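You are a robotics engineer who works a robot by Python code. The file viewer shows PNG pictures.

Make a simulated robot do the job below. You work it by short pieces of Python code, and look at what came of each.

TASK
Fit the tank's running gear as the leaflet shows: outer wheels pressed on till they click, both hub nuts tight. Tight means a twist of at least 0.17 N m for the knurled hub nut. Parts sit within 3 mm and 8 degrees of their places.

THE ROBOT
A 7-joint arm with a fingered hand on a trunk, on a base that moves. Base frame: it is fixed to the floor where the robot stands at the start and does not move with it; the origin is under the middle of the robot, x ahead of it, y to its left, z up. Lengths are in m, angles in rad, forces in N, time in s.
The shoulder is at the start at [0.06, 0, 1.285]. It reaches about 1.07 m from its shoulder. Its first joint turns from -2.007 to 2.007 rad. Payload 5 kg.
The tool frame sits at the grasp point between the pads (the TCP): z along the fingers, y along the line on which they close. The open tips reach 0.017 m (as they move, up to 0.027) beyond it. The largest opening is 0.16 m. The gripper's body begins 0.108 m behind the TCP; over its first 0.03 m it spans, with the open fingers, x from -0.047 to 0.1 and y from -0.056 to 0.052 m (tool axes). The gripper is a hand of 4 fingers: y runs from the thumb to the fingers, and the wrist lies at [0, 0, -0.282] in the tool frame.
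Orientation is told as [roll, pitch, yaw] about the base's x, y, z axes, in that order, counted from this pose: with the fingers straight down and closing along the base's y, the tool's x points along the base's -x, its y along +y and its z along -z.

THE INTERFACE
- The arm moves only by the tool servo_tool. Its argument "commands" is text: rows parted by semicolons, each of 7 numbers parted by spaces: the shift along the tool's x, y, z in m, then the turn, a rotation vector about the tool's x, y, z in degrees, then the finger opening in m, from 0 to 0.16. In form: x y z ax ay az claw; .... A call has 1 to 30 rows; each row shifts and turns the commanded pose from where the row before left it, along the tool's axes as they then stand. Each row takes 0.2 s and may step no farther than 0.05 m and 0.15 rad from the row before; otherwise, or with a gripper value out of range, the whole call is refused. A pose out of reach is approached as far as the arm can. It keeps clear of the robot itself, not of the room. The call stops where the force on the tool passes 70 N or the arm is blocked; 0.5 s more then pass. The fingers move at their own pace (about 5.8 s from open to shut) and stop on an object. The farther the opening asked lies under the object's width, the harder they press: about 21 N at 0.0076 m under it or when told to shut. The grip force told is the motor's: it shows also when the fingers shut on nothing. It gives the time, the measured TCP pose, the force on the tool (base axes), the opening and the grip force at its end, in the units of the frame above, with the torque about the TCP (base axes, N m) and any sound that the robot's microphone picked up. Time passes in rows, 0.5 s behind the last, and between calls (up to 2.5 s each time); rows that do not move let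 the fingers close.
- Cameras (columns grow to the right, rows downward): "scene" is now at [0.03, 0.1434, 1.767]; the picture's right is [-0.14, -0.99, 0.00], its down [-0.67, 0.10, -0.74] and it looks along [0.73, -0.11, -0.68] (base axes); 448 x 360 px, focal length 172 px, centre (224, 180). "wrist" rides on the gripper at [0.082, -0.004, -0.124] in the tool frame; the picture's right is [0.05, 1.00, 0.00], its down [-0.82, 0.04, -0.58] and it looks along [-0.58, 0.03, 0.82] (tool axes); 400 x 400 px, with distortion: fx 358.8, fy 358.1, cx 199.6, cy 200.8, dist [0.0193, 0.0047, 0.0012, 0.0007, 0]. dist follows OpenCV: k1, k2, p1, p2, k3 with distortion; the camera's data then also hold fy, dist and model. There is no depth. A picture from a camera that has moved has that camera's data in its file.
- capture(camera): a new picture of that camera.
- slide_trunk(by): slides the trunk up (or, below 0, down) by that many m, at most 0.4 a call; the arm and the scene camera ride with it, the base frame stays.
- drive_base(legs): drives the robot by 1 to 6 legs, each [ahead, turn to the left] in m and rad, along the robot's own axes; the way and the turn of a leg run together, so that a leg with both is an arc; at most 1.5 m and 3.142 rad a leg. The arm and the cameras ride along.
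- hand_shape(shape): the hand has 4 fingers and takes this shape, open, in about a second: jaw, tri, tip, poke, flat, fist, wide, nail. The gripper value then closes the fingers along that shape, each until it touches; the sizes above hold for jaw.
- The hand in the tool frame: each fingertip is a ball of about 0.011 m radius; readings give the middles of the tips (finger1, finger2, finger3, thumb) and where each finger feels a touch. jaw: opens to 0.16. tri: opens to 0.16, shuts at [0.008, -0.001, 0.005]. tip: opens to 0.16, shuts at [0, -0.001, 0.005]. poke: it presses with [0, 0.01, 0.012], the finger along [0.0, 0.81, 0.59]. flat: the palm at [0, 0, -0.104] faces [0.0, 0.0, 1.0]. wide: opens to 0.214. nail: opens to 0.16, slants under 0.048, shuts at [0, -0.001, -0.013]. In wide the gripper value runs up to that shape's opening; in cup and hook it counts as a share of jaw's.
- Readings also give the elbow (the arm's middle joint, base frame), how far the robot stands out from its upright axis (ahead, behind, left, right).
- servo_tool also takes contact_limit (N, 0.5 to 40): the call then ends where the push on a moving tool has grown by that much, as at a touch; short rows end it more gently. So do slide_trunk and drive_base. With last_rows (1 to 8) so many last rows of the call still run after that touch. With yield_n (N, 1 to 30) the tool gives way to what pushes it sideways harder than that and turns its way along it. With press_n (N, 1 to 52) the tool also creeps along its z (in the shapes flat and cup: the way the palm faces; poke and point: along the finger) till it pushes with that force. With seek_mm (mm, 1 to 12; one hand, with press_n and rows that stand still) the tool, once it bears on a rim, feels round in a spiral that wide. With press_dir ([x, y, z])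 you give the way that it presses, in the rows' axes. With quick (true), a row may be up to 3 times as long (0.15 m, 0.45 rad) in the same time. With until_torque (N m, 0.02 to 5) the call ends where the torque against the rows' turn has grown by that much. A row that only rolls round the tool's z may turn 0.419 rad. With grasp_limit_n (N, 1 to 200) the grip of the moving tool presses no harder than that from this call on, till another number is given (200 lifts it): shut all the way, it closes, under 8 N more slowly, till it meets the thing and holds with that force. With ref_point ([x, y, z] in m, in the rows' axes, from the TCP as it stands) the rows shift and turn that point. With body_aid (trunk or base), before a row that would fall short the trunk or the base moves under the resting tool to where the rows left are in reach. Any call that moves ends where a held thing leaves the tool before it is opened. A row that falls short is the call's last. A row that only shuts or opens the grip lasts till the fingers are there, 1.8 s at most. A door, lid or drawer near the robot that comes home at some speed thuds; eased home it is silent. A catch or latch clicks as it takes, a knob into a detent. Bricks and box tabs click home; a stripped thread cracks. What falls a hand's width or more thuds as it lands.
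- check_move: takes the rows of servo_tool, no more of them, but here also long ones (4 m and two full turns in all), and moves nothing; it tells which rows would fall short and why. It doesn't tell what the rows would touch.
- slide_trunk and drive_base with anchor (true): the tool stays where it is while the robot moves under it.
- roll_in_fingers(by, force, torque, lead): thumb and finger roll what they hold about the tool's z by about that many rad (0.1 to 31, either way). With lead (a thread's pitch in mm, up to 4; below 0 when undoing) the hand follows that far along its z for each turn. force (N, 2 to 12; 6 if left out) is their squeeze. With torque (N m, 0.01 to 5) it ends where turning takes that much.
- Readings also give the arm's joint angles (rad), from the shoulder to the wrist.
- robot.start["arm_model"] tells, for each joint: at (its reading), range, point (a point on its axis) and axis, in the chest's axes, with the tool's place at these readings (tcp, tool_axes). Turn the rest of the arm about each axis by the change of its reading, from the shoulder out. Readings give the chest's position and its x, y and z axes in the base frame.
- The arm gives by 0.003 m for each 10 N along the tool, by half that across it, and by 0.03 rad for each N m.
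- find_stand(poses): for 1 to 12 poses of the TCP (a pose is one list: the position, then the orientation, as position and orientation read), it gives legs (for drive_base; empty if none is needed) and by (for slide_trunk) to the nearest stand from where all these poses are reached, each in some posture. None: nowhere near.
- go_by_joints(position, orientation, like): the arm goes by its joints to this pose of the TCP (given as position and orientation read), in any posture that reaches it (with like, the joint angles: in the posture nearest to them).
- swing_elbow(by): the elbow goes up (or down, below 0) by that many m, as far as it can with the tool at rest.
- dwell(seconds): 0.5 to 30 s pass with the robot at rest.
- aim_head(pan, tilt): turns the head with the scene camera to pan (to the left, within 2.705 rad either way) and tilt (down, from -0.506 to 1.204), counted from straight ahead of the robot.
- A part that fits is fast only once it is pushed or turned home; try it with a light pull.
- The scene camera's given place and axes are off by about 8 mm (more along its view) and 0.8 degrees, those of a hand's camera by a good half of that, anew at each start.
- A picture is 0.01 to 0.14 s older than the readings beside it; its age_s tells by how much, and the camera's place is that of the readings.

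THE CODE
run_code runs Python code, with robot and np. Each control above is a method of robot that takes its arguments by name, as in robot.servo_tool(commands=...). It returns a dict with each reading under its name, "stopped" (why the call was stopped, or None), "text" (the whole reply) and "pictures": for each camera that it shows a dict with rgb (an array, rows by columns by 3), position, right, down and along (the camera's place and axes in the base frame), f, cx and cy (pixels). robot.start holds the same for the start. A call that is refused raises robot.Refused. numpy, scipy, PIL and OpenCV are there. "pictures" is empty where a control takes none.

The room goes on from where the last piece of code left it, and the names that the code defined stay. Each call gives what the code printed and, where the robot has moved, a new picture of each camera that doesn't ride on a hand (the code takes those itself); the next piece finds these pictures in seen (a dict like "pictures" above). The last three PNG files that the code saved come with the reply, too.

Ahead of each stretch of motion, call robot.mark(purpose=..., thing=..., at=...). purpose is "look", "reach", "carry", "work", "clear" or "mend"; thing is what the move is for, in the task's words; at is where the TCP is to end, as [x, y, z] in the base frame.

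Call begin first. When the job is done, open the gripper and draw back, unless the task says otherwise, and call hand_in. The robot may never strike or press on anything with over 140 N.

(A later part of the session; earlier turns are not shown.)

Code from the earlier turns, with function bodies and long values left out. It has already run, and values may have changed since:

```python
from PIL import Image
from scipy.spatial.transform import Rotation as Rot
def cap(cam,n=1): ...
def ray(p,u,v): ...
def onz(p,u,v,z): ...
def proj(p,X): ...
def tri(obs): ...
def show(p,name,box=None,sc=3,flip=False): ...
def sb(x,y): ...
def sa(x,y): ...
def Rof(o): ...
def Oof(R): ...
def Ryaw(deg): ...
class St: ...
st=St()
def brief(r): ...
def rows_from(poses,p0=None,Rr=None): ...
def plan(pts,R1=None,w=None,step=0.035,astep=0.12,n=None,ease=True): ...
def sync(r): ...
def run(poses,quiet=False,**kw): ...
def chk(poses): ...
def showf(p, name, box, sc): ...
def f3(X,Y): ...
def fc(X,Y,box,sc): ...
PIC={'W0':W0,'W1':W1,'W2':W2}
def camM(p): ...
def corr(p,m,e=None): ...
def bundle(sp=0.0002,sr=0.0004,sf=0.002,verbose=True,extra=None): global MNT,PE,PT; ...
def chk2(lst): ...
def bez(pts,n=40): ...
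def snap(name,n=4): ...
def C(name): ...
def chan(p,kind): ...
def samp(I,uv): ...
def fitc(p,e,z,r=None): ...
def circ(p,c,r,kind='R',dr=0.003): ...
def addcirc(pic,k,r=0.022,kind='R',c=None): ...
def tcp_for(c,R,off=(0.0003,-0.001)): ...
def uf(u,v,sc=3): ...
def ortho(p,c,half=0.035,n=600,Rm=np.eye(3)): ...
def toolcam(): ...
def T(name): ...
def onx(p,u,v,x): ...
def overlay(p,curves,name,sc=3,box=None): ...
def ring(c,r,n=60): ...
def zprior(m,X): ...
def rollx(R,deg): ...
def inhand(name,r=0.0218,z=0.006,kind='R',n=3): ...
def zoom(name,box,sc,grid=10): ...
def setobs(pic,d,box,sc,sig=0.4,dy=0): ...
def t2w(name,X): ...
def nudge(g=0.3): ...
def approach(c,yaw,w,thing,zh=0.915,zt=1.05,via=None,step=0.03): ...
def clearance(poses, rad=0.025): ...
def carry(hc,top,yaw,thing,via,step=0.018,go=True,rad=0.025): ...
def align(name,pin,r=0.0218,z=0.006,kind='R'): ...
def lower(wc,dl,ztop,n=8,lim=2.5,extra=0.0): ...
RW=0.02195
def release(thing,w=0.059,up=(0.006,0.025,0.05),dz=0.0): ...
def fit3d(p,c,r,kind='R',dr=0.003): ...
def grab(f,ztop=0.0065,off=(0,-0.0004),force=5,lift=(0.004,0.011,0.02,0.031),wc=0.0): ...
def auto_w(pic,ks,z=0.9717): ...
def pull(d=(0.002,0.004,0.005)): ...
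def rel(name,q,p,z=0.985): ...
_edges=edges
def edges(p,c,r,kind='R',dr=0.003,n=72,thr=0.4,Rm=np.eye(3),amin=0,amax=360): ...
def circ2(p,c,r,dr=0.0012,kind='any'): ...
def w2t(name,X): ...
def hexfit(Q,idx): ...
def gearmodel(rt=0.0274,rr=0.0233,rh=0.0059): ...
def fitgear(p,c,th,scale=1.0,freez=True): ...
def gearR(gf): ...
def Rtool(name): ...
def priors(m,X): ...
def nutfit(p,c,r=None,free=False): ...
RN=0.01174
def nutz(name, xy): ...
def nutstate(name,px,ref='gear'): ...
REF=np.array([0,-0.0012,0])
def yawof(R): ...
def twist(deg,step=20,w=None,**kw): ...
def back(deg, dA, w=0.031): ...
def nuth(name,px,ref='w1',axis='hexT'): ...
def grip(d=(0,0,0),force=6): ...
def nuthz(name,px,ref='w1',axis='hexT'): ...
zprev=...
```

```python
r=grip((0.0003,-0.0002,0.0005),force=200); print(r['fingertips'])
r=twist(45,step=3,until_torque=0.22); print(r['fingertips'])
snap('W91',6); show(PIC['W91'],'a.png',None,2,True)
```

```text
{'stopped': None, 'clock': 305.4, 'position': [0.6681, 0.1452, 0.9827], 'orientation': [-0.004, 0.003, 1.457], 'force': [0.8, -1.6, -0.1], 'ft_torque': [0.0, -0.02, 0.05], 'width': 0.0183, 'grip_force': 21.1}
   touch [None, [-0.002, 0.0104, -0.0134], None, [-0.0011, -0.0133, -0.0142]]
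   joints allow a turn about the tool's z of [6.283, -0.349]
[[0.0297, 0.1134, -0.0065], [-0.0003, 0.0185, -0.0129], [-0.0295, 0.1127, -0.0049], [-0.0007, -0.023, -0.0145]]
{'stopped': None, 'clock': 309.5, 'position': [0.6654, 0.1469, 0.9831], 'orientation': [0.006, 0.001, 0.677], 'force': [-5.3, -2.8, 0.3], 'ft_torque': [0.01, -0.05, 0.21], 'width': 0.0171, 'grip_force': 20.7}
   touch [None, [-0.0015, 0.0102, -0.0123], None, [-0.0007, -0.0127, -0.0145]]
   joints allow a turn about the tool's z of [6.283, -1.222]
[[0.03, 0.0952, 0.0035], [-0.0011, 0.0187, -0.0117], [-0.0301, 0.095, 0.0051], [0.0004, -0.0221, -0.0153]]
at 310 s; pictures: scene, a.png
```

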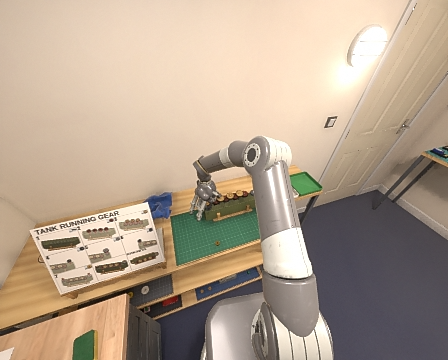

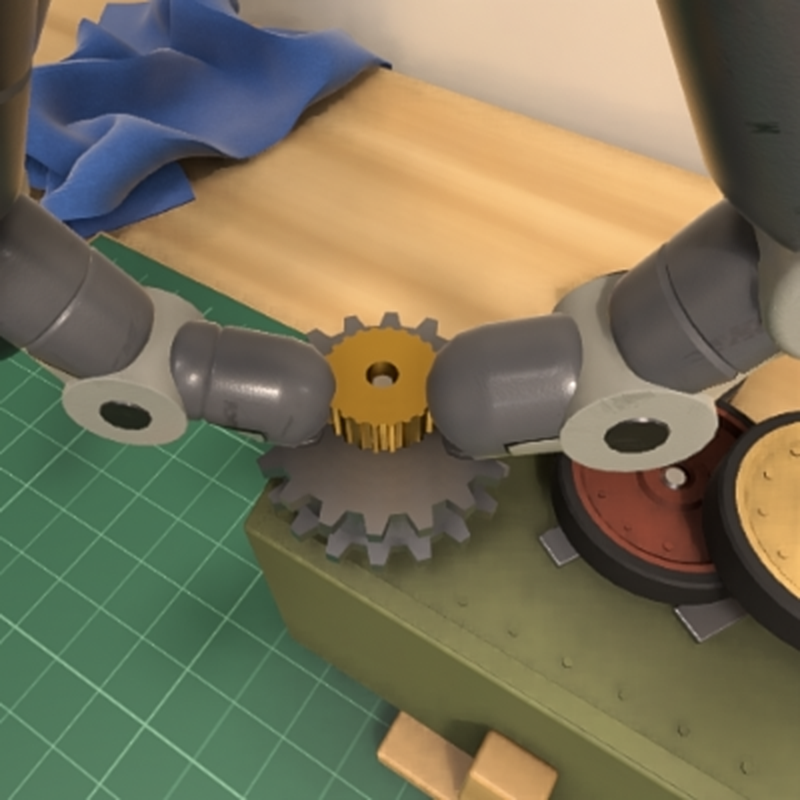

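```python
def hold(n=4):
    Tq=[];F=[]
    for i in range(n):
        r=robot.dwell(seconds=0.5); st.last=r; Tq.append(r['ft_torque']);F.append(r['force'])
    print(np.array(Tq)[:,2],np.mean(Tq,0),np.mean(F,0),r.get('touch'),r.get('heard')); return np.mean(Tq,0),np.mean(F,0)
def knurl(name,px,z=-0.0145):
    p=C(name); c=t2w(name,circ2(T(name),onz(T(name),*f3(*px),z),0.0031,0.0012)[0])
    e=_edges(p,c,0.01175,'RB',0.0012,n=360,thr=0.45); Q=np.array([onz(p,u,v,c[2]) for u,v in e])-c
    rr=np.hypot(Q[:,0],Q[:,1]);a=np.arctan2(Q[:,1],Q[:,0]); s=((rr-rr.mean())*np.exp(24j*a)).mean()
    return round(np.degrees(np.angle(s))/24%15,1),round(abs(s)*2000,2)
hold(4)
print(knurl('W90',(579,587)),knurl('W91',(573,562)),[knurl(k,px) for k,px in [('W79',(582,567)),('W81',(577,573)),('W83',(575,578)),('W85',(573,586))]])
```

```text
[0.18 0.18 0.18 0.17] [ 0.02   -0.0725  0.1775] [-5.85 -3.15  1.  ] [None, [-0.0006, 0.0097, -0.0113], None, [-0.0003, -0.0132, -0.0139]] None
(np.float64(5.6), np.float64(0.17)) (np.float64(5.2), np.float64(0.25)) [(np.float64(6.4), np.float64(0.22)), (np.float64(2.7), np.float64(0.21)), (np.float64(12.6), np.float64(0.26)), (np.float64(3.3), np.float64(0.24))]
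at 312 s; pictures: scene
```

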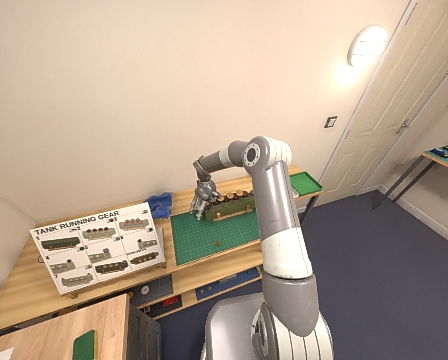

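```python
r=run([(st.p,st.R,0.028)])
snap('W92',6); print(knurl('W92',(577,580))); nt=nuth('W92',(577,580))
r=grip((nt[0],nt[1]+0.0012,0),force=200); print(r['fingertips'])
for i in range(3):
    r=twist(4,step=2); snap('W93',4); print(knurl('W93',(577,578)),r['fingertips'][1],r['fingertips'][3])
    if r['ft_torque'][2]>0.25: break
show(PIC['W93'],'a.png',None,2,True)
```

```text
{'stopped': None, 'clock': 313.9, 'position': [0.6651, 0.1465, 0.9831], 'orientation': [0.006, 0.001, 0.676], 'force': [0.3, 0.4, -0.8], 'ft_torque': [0.0, -0.02, -0.03], 'width': 0.028, 'grip_force': 0.1}
   mean force [-0.55, -0.08, 0.04]
   joints allow a turn about the tool's z of [6.283, -1.222]
(np.float64(8.1), np.float64(0.04))
W92 nut top [0.6687 0.1475 0.9938] in tool [-0.0025 -0.0008 -0.0123]
{'stopped': None, 'clock': 315.4, 'position': [0.6704, 0.1494, 0.9825], 'orientation': [0.002, 0.007, 0.669], 'force': [0.1, 0.4, 0.0], 'ft_torque': [-0.01, 0.01, -0.05], 'width': 0.0175, 'grip_force': 21.0}
   touch [None, [0.0001, 0.011, -0.0123], None, [0.0004, -0.0137, -0.014]]
   joints allow a turn about the tool's z of [6.283, -1.222]
[[0.0298, 0.1107, -0.0045], [-0.0001, 0.0176, -0.0121], [-0.0299, 0.112, -0.0035], [0.0002, -0.0217, -0.0146]]
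{'stopped': None, 'clock': 316.2, 'position': [0.6706, 0.1495, 0.9825], 'orientation': [0.003, 0.004, 0.605], 'force': [-0.9, -0.2, 0.8], 'ft_torque': [-0.01, 0.02, 0.11], 'width': 0.017, 'grip_force': 21.2}
   touch [None, [-0.0002, 0.0106, -0.0119], None, [0.0, -0.0125, -0.0141]]
   joints allow a turn about the tool's z of [6.283, -1.222]
(np.float64(4.6), np.float64(0.1)) [-0.0001, 0.0176, -0.0121] [0.0002, -0.0217, -0.0146]
{'stopped': None, 'clock': 316.9, 'position': [0.6706, 0.1495, 0.9825], 'orientation': [0.004, 0.007, 0.539], 'force': [-0.4, 0.7, 0.3], 'ft_torque': [0.01, -0.03, 0.2], 'width': 0.0169, 'grip_force': 21.8}
   touch [None, [-0.0004, 0.0108, -0.0122], None, [0.0011, -0.0133, -0.014]]
   joints allow a turn about the tool's z of [6.283, -1.396]
(np.float64(4.8), np.float64(0.18)) [-0.0001, 0.0176, -0.0121] [0.0002, -0.0217, -0.0146]
{'stopped': None, 'clock': 317.5, 'position': [0.6723, 0.1508, 0.9831], 'orientation': [0.0, 0.001, 0.468], 'force': [1.7, -0.3, -0.1], 'ft_torque': [0.03, 0.08, 0.12], 'width': 0.0167, 'grip_force': 21.5}
   touch [None, [0.0014, 0.0113, -0.0119], None, [0.0018, -0.012, -0.0133]]
   joints allow a turn about the tool's z of [6.283, -1.396]
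(np.float64(6.4), np.float64(0.02)) [-0.0001, 0.0176, -0.0121] [0.0002, -0.0217, -0.0146]
at 318 s; pictures: scene, a.png
```

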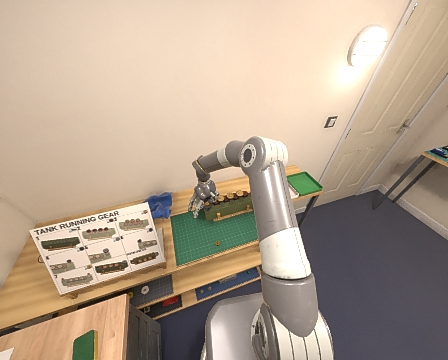

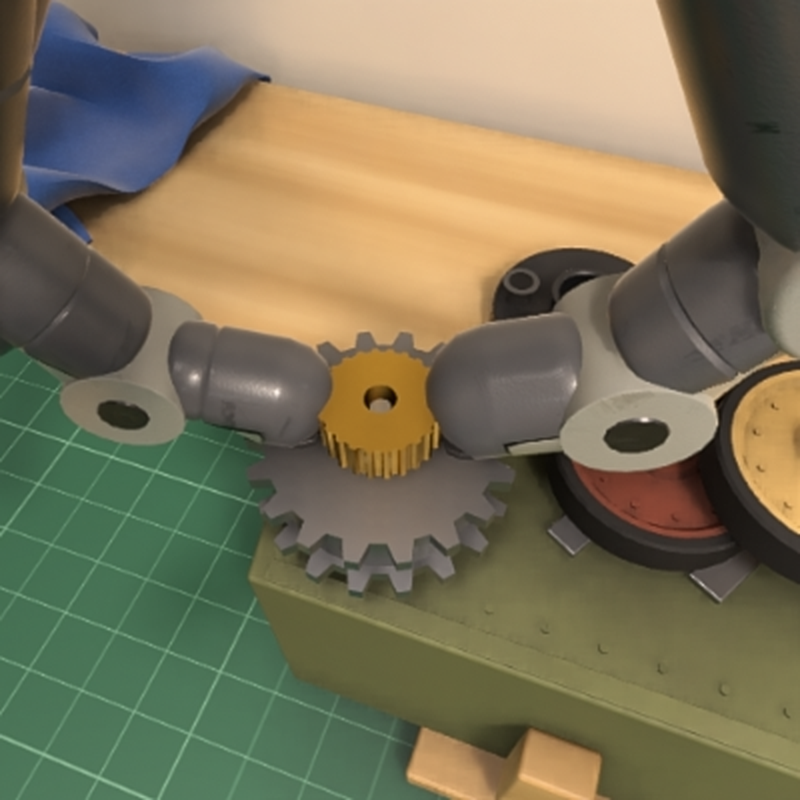

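```python
snap('W93',10)
def findnut(name):
    a=PIC[name]['rgb'].astype(float); m=((a[...,0]-a[...,2])>70)&(a[...,2]<0.4*a[...,0])
    m[:150]=0;m[260:]=0;m[:,:165]=0;m[:,255:]=0
    from scipy.ndimage import binary_fill_holes,label,center_of_mass
    hole=binary_fill_holes(m)&~m; L,n=label(hole); k=1+np.argmax([(L==i).sum() for i in range(1,n+1)]); v,u=center_of_mass(L==k)
    return (400-u-.5)*3,(400-v-.5)*3
for k in ('W87','W90','W91','W92','W93'):
    px=findnut(k); print(k,np.round(px),knurl(k,px))
ims=[]
for k in ('W90','W91','W92','W93'):
    c=t2w(k,circ2(T(k),onz(T(k),*f3(*findnut(k)),-0.0145),0.0031,0.0012)[0]); ims.append(ortho(C(k),c,0.015,450))
Image.fromarray(np.hstack(ims)).save('a.png')
overlay(C('W93'),[[PT[k]] for k in ('a1a','a1b','a2a','a2b','p1','cFL','matBL','hexT')]+[ring(PT['u1'],RW),ring(PT['w1'],RW)],'b.png',3)
```

```text
W87 [575. 586.] (np.float64(13.7), np.float64(0.26))
W90 [577. 591.] (np.float64(5.6), np.float64(0.17))
W91 [575. 565.] (np.float64(5.2), np.float64(0.25))
W92 [575. 564.] (np.float64(6.1), np.float64(0.2))
W93 [571. 603.] (np.float64(5.3), np.float64(0.13))
at 318 s; pictures: a.png, b.png
```

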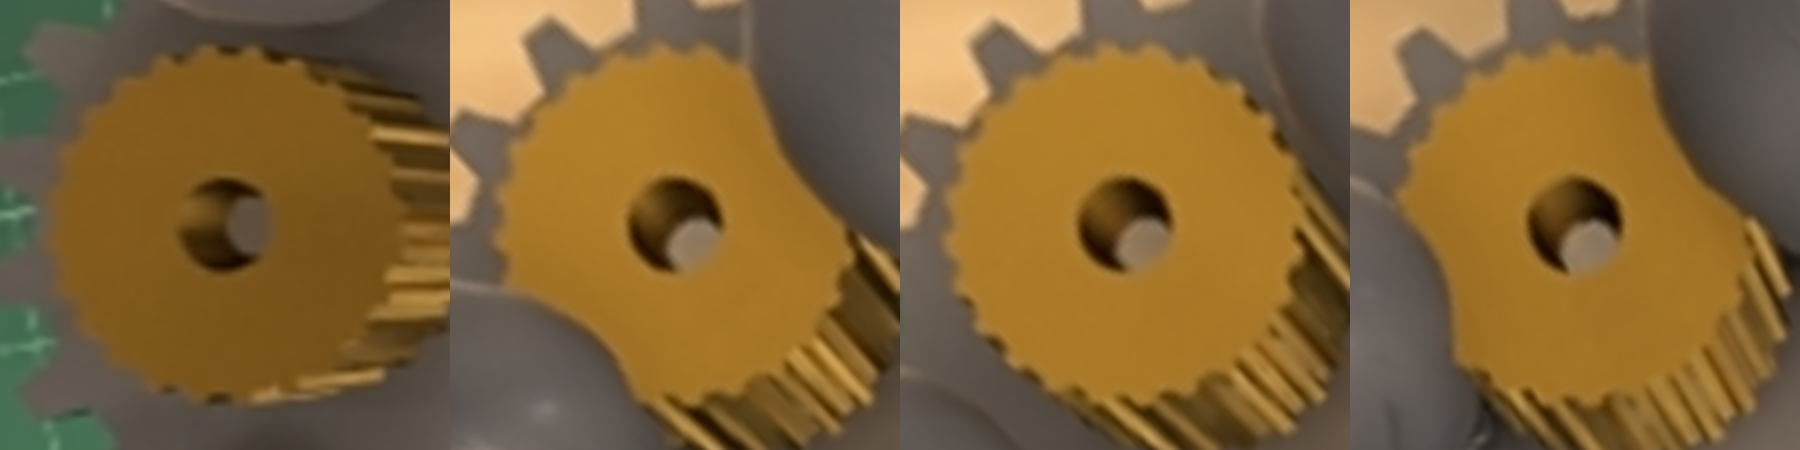

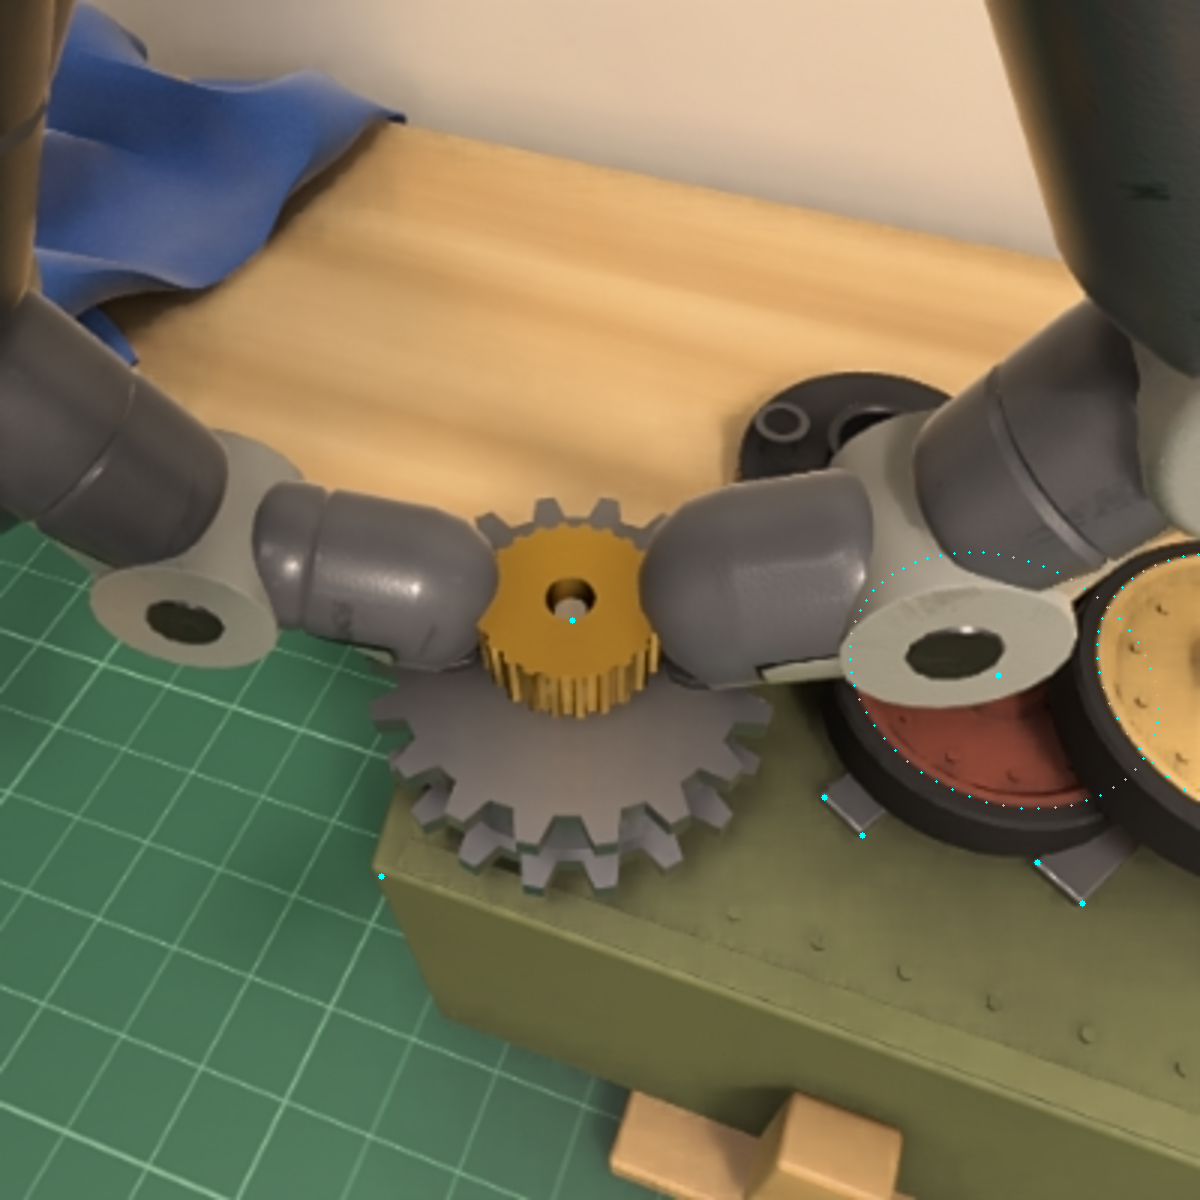

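```python
def twist2(deg,n,d,**kw):
    A=st.p+st.R@REF; dW=st.R@np.array(d); ps=[]
    for i in range(1,n+1):
        R=st.R@Rot.from_euler('z',deg*i/n,degrees=True).as_matrix(); ps.append((A+dW*min(1,i/3)-R@REF,R,st.w))
    return run(ps,**kw)
r=twist2(20,7,(0.0025,0.003,0),until_torque=0.17); print(r['fingertips'])
hold(3)
snap('W94',8); show(PIC['W94'],'a.png',None,2,True); px=findnut('W94'); print(px,knurl('W94',px))
```

```text
{'stopped': None, 'clock': 319.6, 'position': [0.6736, 0.151, 0.9842], 'orientation': [-0.003, 0.001, 0.115], 'force': [9.6, -2.7, 1.4], 'ft_torque': [0.02, 0.15, 0.09], 'width': 0.0154, 'grip_force': 21.2}
   touch [None, [0.0036, 0.0086, -0.0129], None, [0.0046, -0.0138, -0.0138]]
   joints allow a turn about the tool's z of [5.934, -1.745]
[[0.0297, 0.0938, 0.0041], [-0.0002, 0.0149, -0.013], [-0.0297, 0.0944, 0.0038], [0.0002, -0.0217, -0.0146]]
[0.08 0.12 0.08] [0.0467 0.1533 0.0933] [ 9.8333 -2.7333  0.9   ] [None, [0.0048, 0.0089, -0.013], None, [0.0047, -0.0144, -0.0147]] None
(np.float64(576.9905660377358), np.float64(641.2358490566038)) (np.float64(9.9), np.float64(0.11))
at 321 s; pictures: scene, a.png
```

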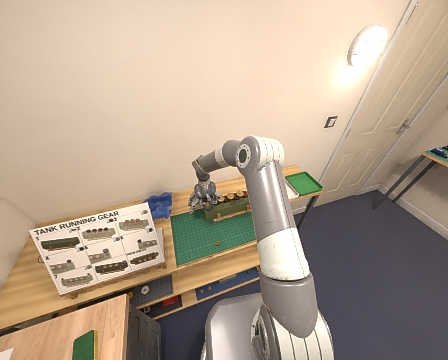

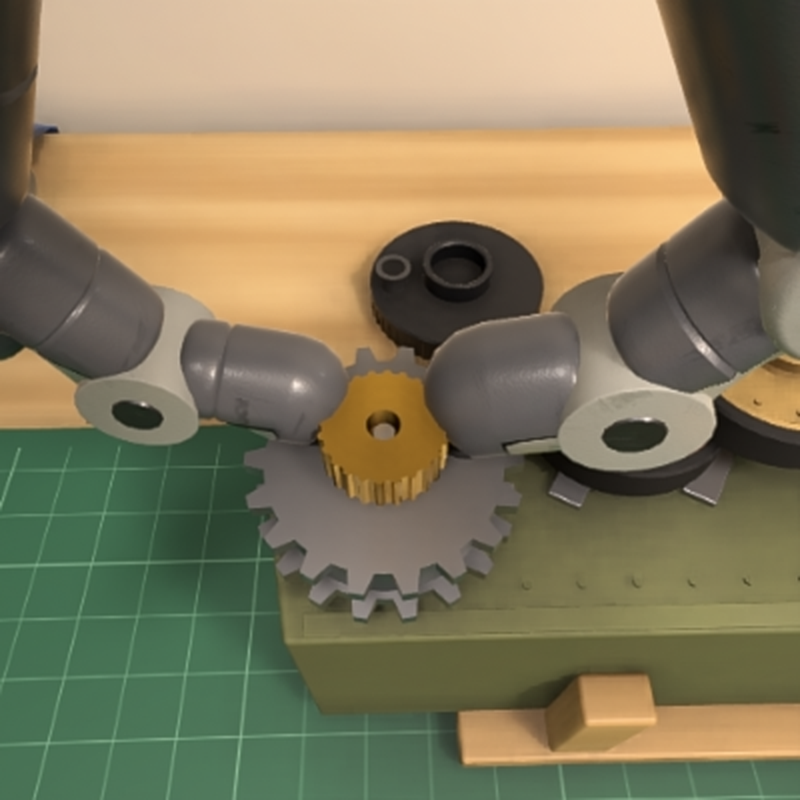

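```python
r=run([(st.p,st.R,0.032)])
snap('W95',8); px=findnut('W95'); print(px,knurl('W95',px))
for k,n in (('W94','a.png'),('W95','b.png')):
    overlay(C(k),[[PT[k]] for k in ('a1a','a1b','a2a','a2b','p1','cFL','matBL','hexT','blk')]+[ring(PT['u1'],RW),ring(PT['w1'],RW)],n,3)
```

```text
{'stopped': None, 'clock': 323.0, 'position': [0.6717, 0.1509, 0.9852], 'orientation': [-0.004, -0.001, 0.112], 'force': [0.0, -0.4, -0.3], 'ft_torque': [-0.01, 0.0, -0.01], 'width': 0.0318, 'grip_force': 0.0}
   mean force [3.32, -0.15, -0.17]
   joints allow a turn about the tool's z of [5.934, -1.745]
(np.float64(578.8137254901961), np.float64(608.186274509804)) (np.float64(6.3), np.float64(0.22))
at 323 s; pictures: scene, a.png, b.png
```

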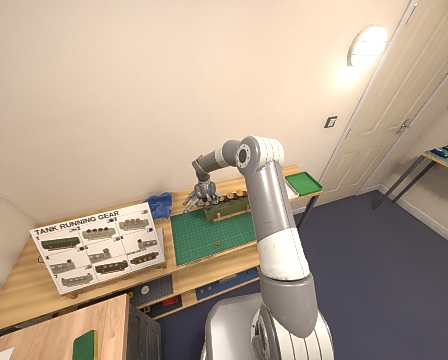

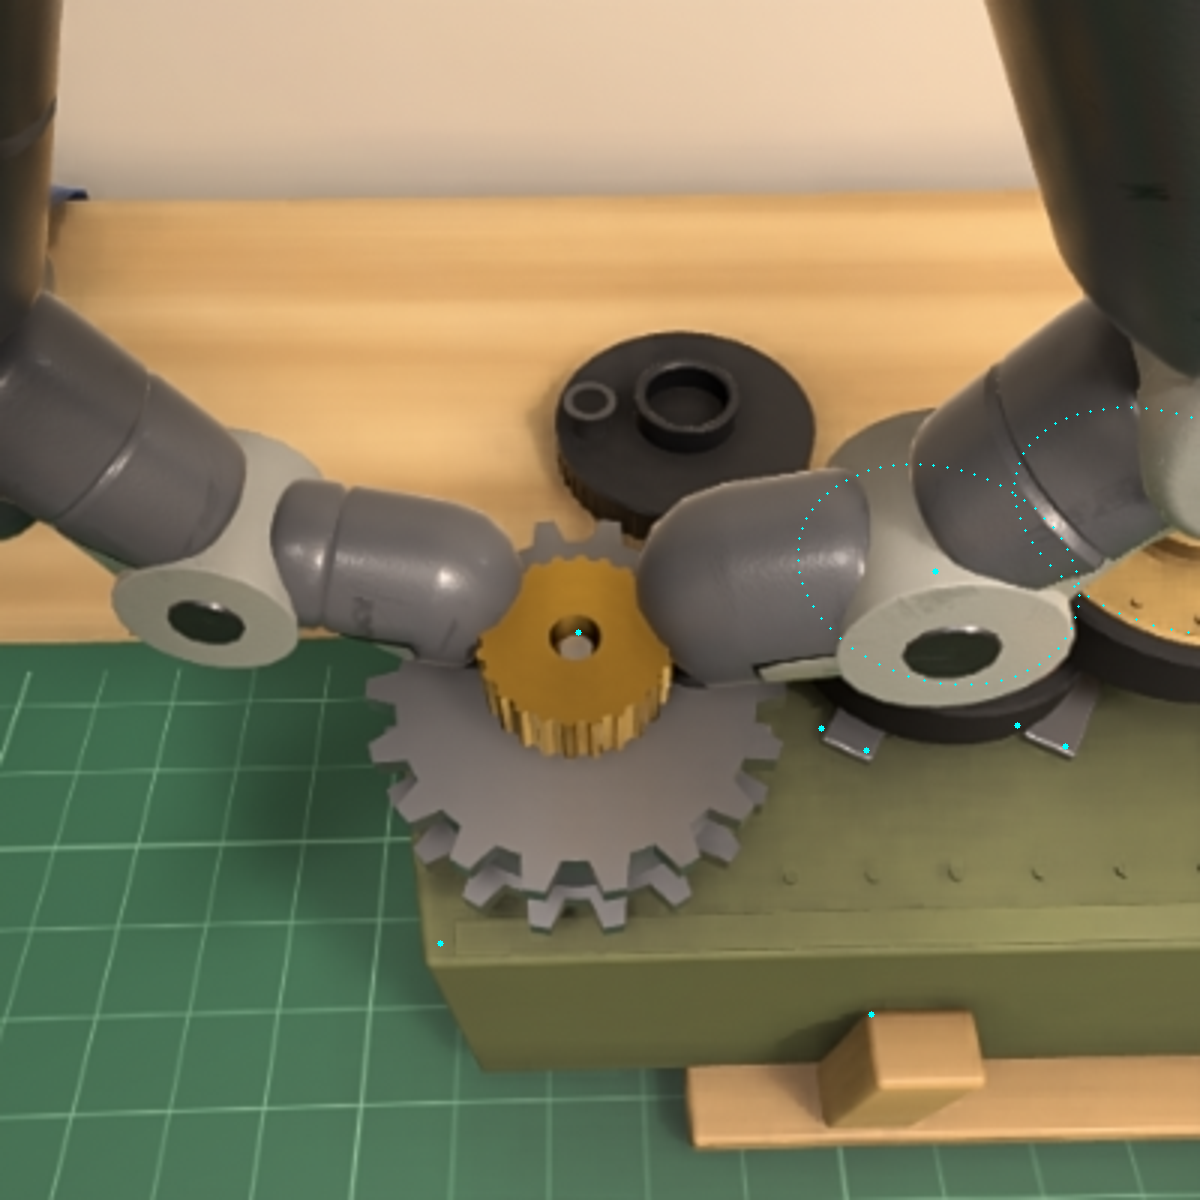

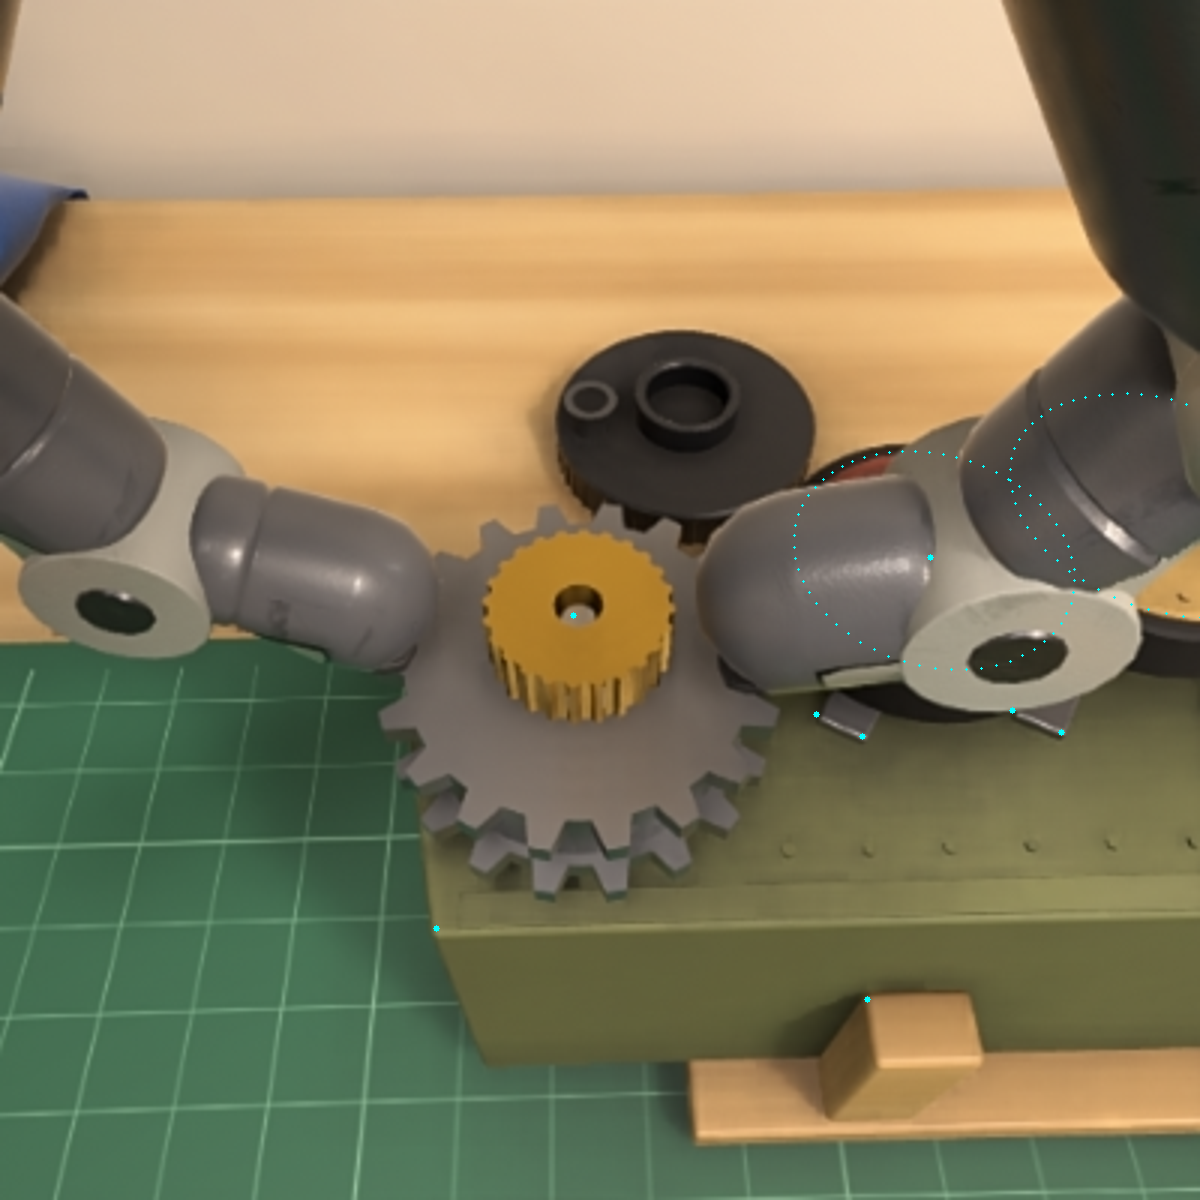

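```python
corr_=Ryaw(38.5)@np.array([nt[0],nt[1]+0.0012,0])+Ryaw(26.5)@np.array([0.0025,0.003,0]); print(corr_,st.p)
r=run([(st.p-corr_,st.R,0.032)])
snap('W96',6); px=findnut('W96'); c=circ2(T('W96'),onz(T('W96'),*f3(*px),-0.0143),0.0031,0.0012)[0]; print(px,c,knurl('W96',px),nutfit(T('W96'),c,RN))
```

```text
[-0.0019  0.0034  0.    ] [0.6676 0.1519 0.9838]
{'stopped': None, 'clock': 323.5, 'position': [0.6689, 0.149, 0.9834], 'orientation': [-0.004, -0.001, 0.112], 'force': [0.0, -0.1, -1.8], 'ft_torque': [-0.01, 0.04, 0.01], 'width': 0.0318, 'grip_force': 0.0}
   joints allow a turn about the tool's z of [5.934, -1.745]
(np.float64(574.3110236220472), np.float64(598.3346456692914)) [ 0.0021 -0.001  -0.0143] (np.float64(6.5), np.float64(0.24)) (array([ 0.0018, -0.001 , -0.0137]), array([-0.0632, -0.3625]), np.float64(0.01174), np.float64(0.00312), 24, 6e-05)
at 324 s; pictures: scene
```

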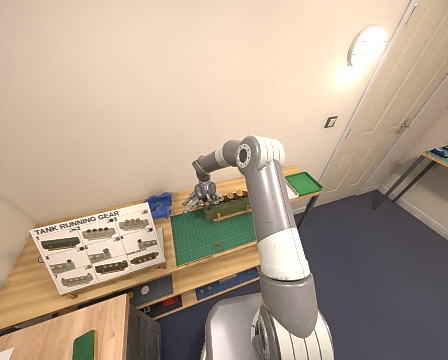

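```python
r=grip((0.0017,0,0.0003),force=200)
snap('W97',3); print(findnut('W97'))
r=twist(24,step=12,until_torque=0.23)
snap('W97',6); px=findnut('W97'); print(px,knurl('W97',px)); show(PIC['W97'],'a.png',None,2,True)
```

```text
{'stopped': None, 'clock': 325.1, 'position': [0.6679, 0.1494, 0.9821], 'orientation': [-0.003, 0.0, 0.11], 'force': [-0.1, 0.8, -0.7], 'ft_torque': [0.0, 0.01, 0.0], 'width': 0.0171, 'grip_force': 20.5}
   touch [None, [-0.0001, 0.0108, -0.0121], None, [-0.0007, -0.0133, -0.0151]]
   joints allow a turn about the tool's z of [5.934, -1.745]
(np.float64(573.5935251798561), np.float64(573.0323741007195))
{'stopped': None, 'clock': 325.9, 'position': [0.6635, 0.1508, 0.9819], 'orientation': [-0.005, 0.005, -0.301], 'force': [-7.2, 3.7, -0.7], 'ft_torque': [-0.05, -0.07, 0.2], 'width': 0.0166, 'grip_force': 21.0}
   touch [None, [-0.0029, 0.0109, -0.0124], None, [-0.0014, -0.0115, -0.0152]]
   joints allow a turn about the tool's z of [5.411, -2.094]
(np.float64(572.3796992481202), np.float64(553.1842105263158)) (np.float64(4.4), np.float64(0.18))
at 326 s; pictures: scene, a.png
```

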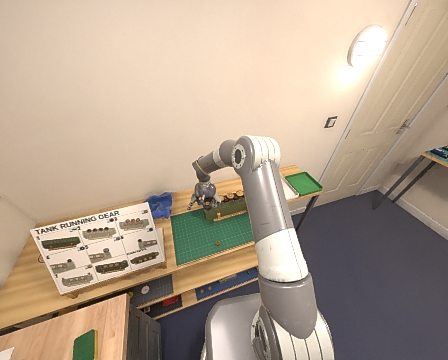

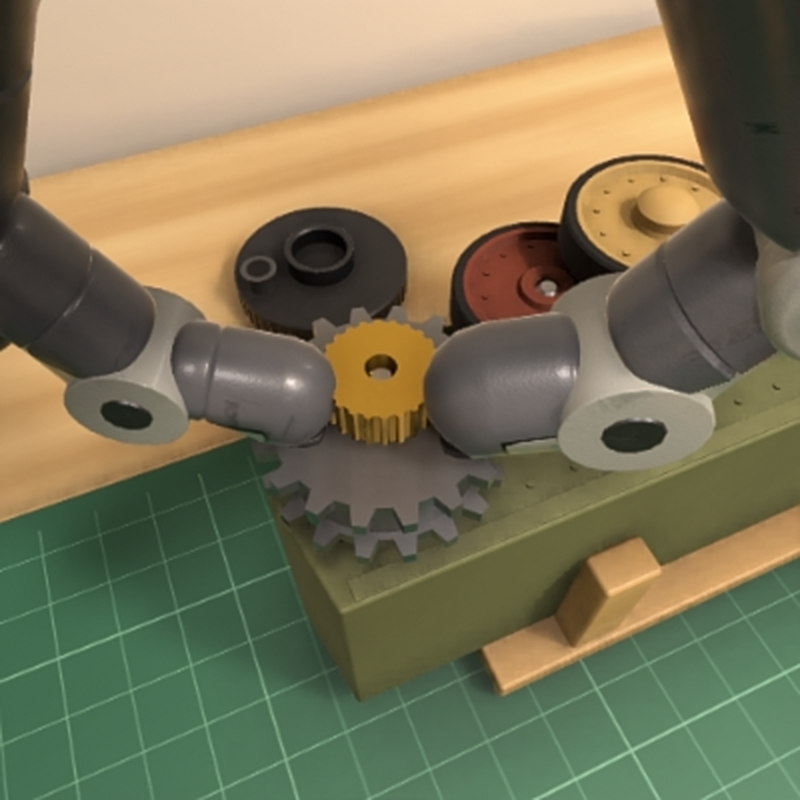

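```python
print('thumb joint',onx(T('W79'),*f3(1009,657),0.013),onx(T('W79'),*f3(1010,710),0.013),onx(T('W79'),*f3(1131,640),0.013))
release('hub nut',w=0.036,up=(0.008,0.025,0.045))
snap('W98',8); show(PIC['W98'],'a.png',None,2,True)
cn=nutfit(C('W98'),np.r_[PT['hexT'][:2],0.998],RN); print(cn,knurl('W98',uf(*proj(C('W98'),cn[0])),w2t('W98',cn[0])[2]))
approach(PT['nutB'],-50,0.036,'hub nut',zh=0.915,via=[[0.55,0.14,1.045],[0.47,0.114,1.04],[0.488,0.114,0.99]],step=0.025)
snap('W99',6); show(PIC['W99'],'b.png',None,2,True)
cn=nutfit(C('W99'),PT['nutB']); print(cn); f=w2t('W99',cn[0]); print(f)
```

```text
thumb joint [ 0.013  -0.0517 -0.0199] [ 0.013  -0.0554 -0.0079] [ 0.013  -0.0636 -0.0242]
{'stopped': None, 'clock': 329.3, 'position': [0.6676, 0.1501, 1.027], 'orientation': [-0.001, 0.003, -0.308], 'force': [-0.6, 0.0, 0.2], 'ft_torque': [-0.02, -0.01, -0.01], 'width': 0.0359, 'grip_force': 0.1}
   joints allow a turn about the tool's z of [5.585, -2.094]
(array([0.6693, 0.1483, 0.9975]), array([0.6207, 0.0715]), np.float64(0.01174), np.float64(0.00306), 24, 8e-05) (np.float64(6.2), np.float64(0.15))
{'stopped': None, 'clock': 332.2, 'position': [0.4874, 0.1153, 0.9159], 'orientation': [-0.008, 0.0, -0.877], 'force': [0.2, 1.1, 0.4], 'ft_torque': [0.01, -0.03, 0.02], 'width': 0.0359, 'grip_force': 0.1}
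   joints allow a turn about the tool's z of [4.887, -3.316]
(array([0.4889, 0.1141, 0.8747]), array([-0.2576, -0.4848]), np.float64(0.01175), np.float64(0.00307), 24, 6e-05)
[-0.0003  0.0012  0.0413]
at 332 s; pictures: scene, a.png, b.png
```

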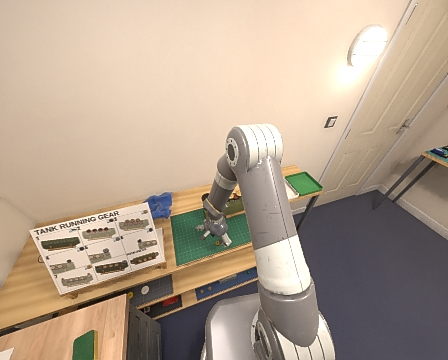

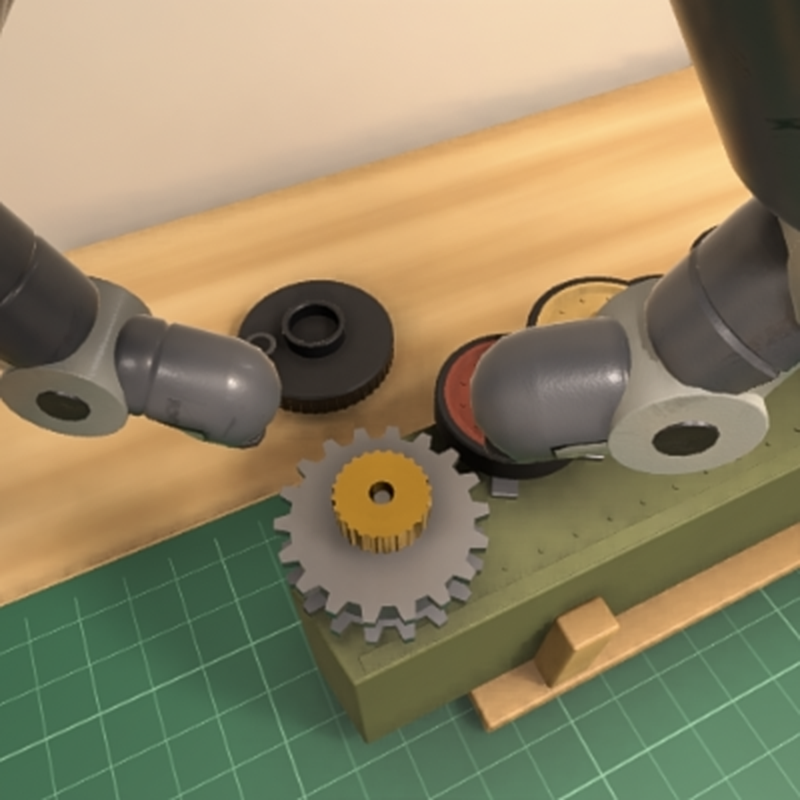

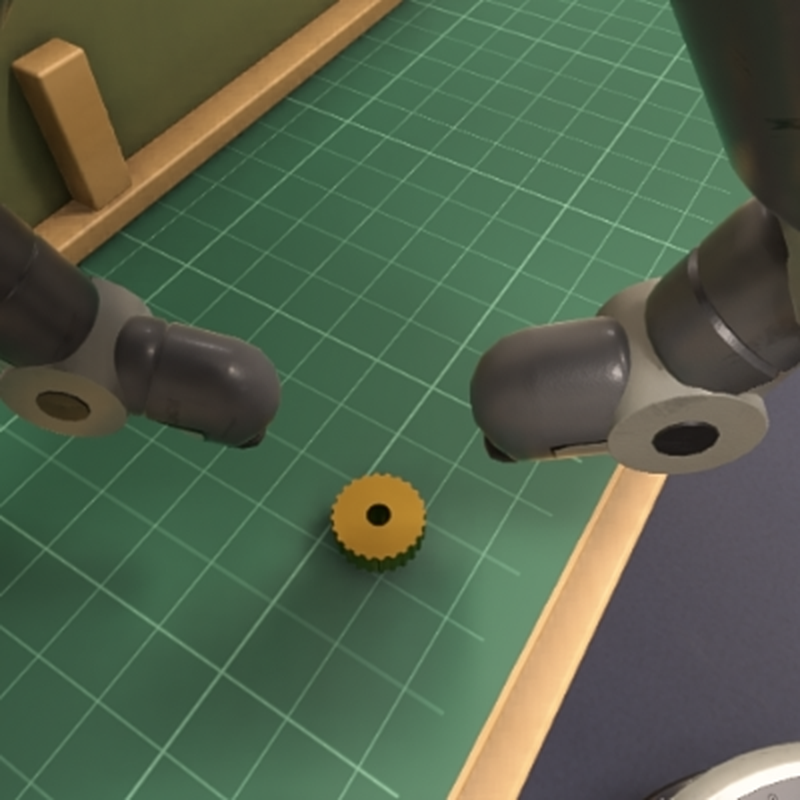

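```python
grab(f,ztop=-0.0147,off=(0.0003,-0.0012),force=5,lift=(0.005,0.013,0.021,0.029))
snap('W100',6); show(PIC['W100'],'a.png',None,2,True)
hn=nutfit(T('W100'),onz(T('W100'),*f3(*findnut('W100')),-0.0143),RN); print(hn)
```

```text
{'stopped': None, 'clock': 336.0, 'position': [0.4923, 0.1166, 0.8607], 'orientation': [0.01, -0.002, -0.874], 'force': [3.3, 1.9, 3.7], 'ft_torque': [0.27, -0.38, -0.02], 'width': 0.0198, 'grip_force': 4.7}
   mean force [0.46, 0.08, 2.13]
   touch [[0.0297, 0.1173, 0.0007], [-0.001, 0.0103, -0.0118], [-0.03, 0.1172, 0.0004], [0.0013, -0.0128, -0.0142]]
   joints allow a turn about the tool's z of [4.712, -3.316]
[[0.031, 0.1167, -0.0081], [0.0002, 0.0189, -0.0123], [-0.0298, 0.117, -0.0075], [0.0002, -0.0233, -0.0142]]
{'stopped': None, 'clock': 337.3, 'position': [0.4909, 0.1148, 0.8879], 'orientation': [0.0, -0.001, -0.873], 'force': [0.1, -0.1, 0.4], 'ft_torque': [0.01, 0.02, 0.0], 'width': 0.0191, 'grip_force': 4.9}
   touch [None, [-0.0007, 0.0105, -0.0118], None, [0.0014, -0.0132, -0.0145]]
   joints allow a turn about the tool's z of [4.712, -3.316]
[[0.0304, 0.1028, 0.0019], [0.0002, 0.0189, -0.0123], [-0.0298, 0.1002, 0.0017], [0.0002, -0.0233, -0.0142]]
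(array([ 0.0007, -0.0009, -0.0143]), array([ 1.0492, -1.5177]), np.float64(0.01174), np.float64(0.00309), 24, 7e-05)
at 337 s; pictures: scene, a.png
```

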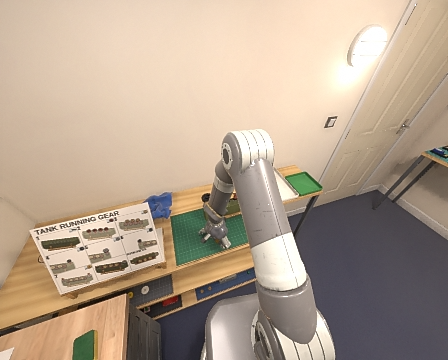

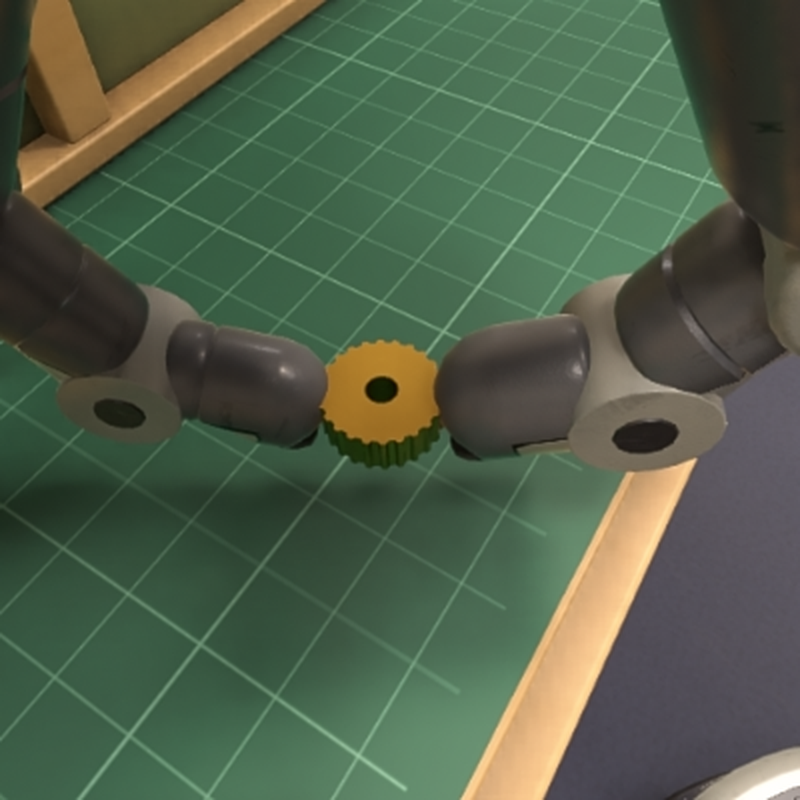

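```python
Rg=Ryaw(-62); tg=PT['idT']+[0,0,0.017]-Rg@hn[0]
ps=plan(bez([[0.485,0.11,1.01],[0.49,0.04,1.06],[0.62,-0.11,1.05],tg+[0,0,0.05],tg+[0,0,0.04],tg]),Rg,step=0.021,astep=0.06)
cl=clearance(ps,0.012); print(len(ps),cl); assert cl[:-2].min()>8
chk([(tg,Rg,0.0),(tg-[0,0,0.014],Rg,0.0),(tg-[0,0,0.014],Ryaw(-155),0.0),(tg-[0,0,0.014],Ryaw(-250),0.0)])
robot.mark(purpose='carry',thing='hub nut',at=[float(tg[0]),float(tg[1]),0.984])
r=run(ps); nudge(); print(r['fingertips'],r['joint angles'])
snap('W101',8); show(PIC['W101'],'a.png',None,3,True)
def idlerfit(name):
    c=circ2(C(name),np.r_[PT['idT'][:2],0.9817],0.02005,0.0015); return c
print(idlerfit('W101'),t2w('W101',hn[0]),findnut('W101'),findnut('W100'))
overlay(C('W101'),[ring(idlerfit('W101')[0],0.02005),ring(np.r_[PT['p4'][:2],0.9717],RW),ring(PT['u3'],RW),[PT['cFR']],[PT['cBR']]],'b.png',3)
```

```text
23 [ 40  41  41  41  40  37  31  37  44  33  30  34  36  38  39  35  34  32
  22  18  10  -4 -17]
every row is in reach
fingertips at the last pose, as now bent (base frame): [[0.645, -0.207, 0.977], [0.713, -0.15, 0.99], [0.627, -0.149, 0.976], [0.754, -0.135, 0.992]]
{'stopped': None, 'clock': 342.3, 'position': [0.7308, -0.144, 0.9916], 'orientation': [-0.002, 0.004, -1.085], 'force': [1.1, 0.1, -0.4], 'ft_torque': [-0.01, -0.01, -0.01], 'width': 0.0191, 'grip_force': 5.0}
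   touch [None, [-0.0008, 0.0095, -0.0118], None, [0.001, -0.0132, -0.0138]]
   joints allow a turn about the tool's z of [5.061, -2.269]
[[0.0298, 0.1005, 0.0024], [0.0002, 0.0189, -0.0123], [-0.0298, 0.1002, 0.0017], [0.0002, -0.0233, -0.0142]] [0.302, 0.983, 0.161, 1.204, -0.471, 1.14, -0.916]
(array([ 0.732 , -0.1428,  0.9817]), np.float64(0.019820226837763848), np.float64(0.00027660488075809987), 44) [ 0.7294 -0.1436  1.0067] (np.float64(572.526845637584), np.float64(585.0503355704698)) (np.float64(572.4873417721519), np.float64(584.867088607595))
at 342 s; pictures: scene, a.png, b.png
```

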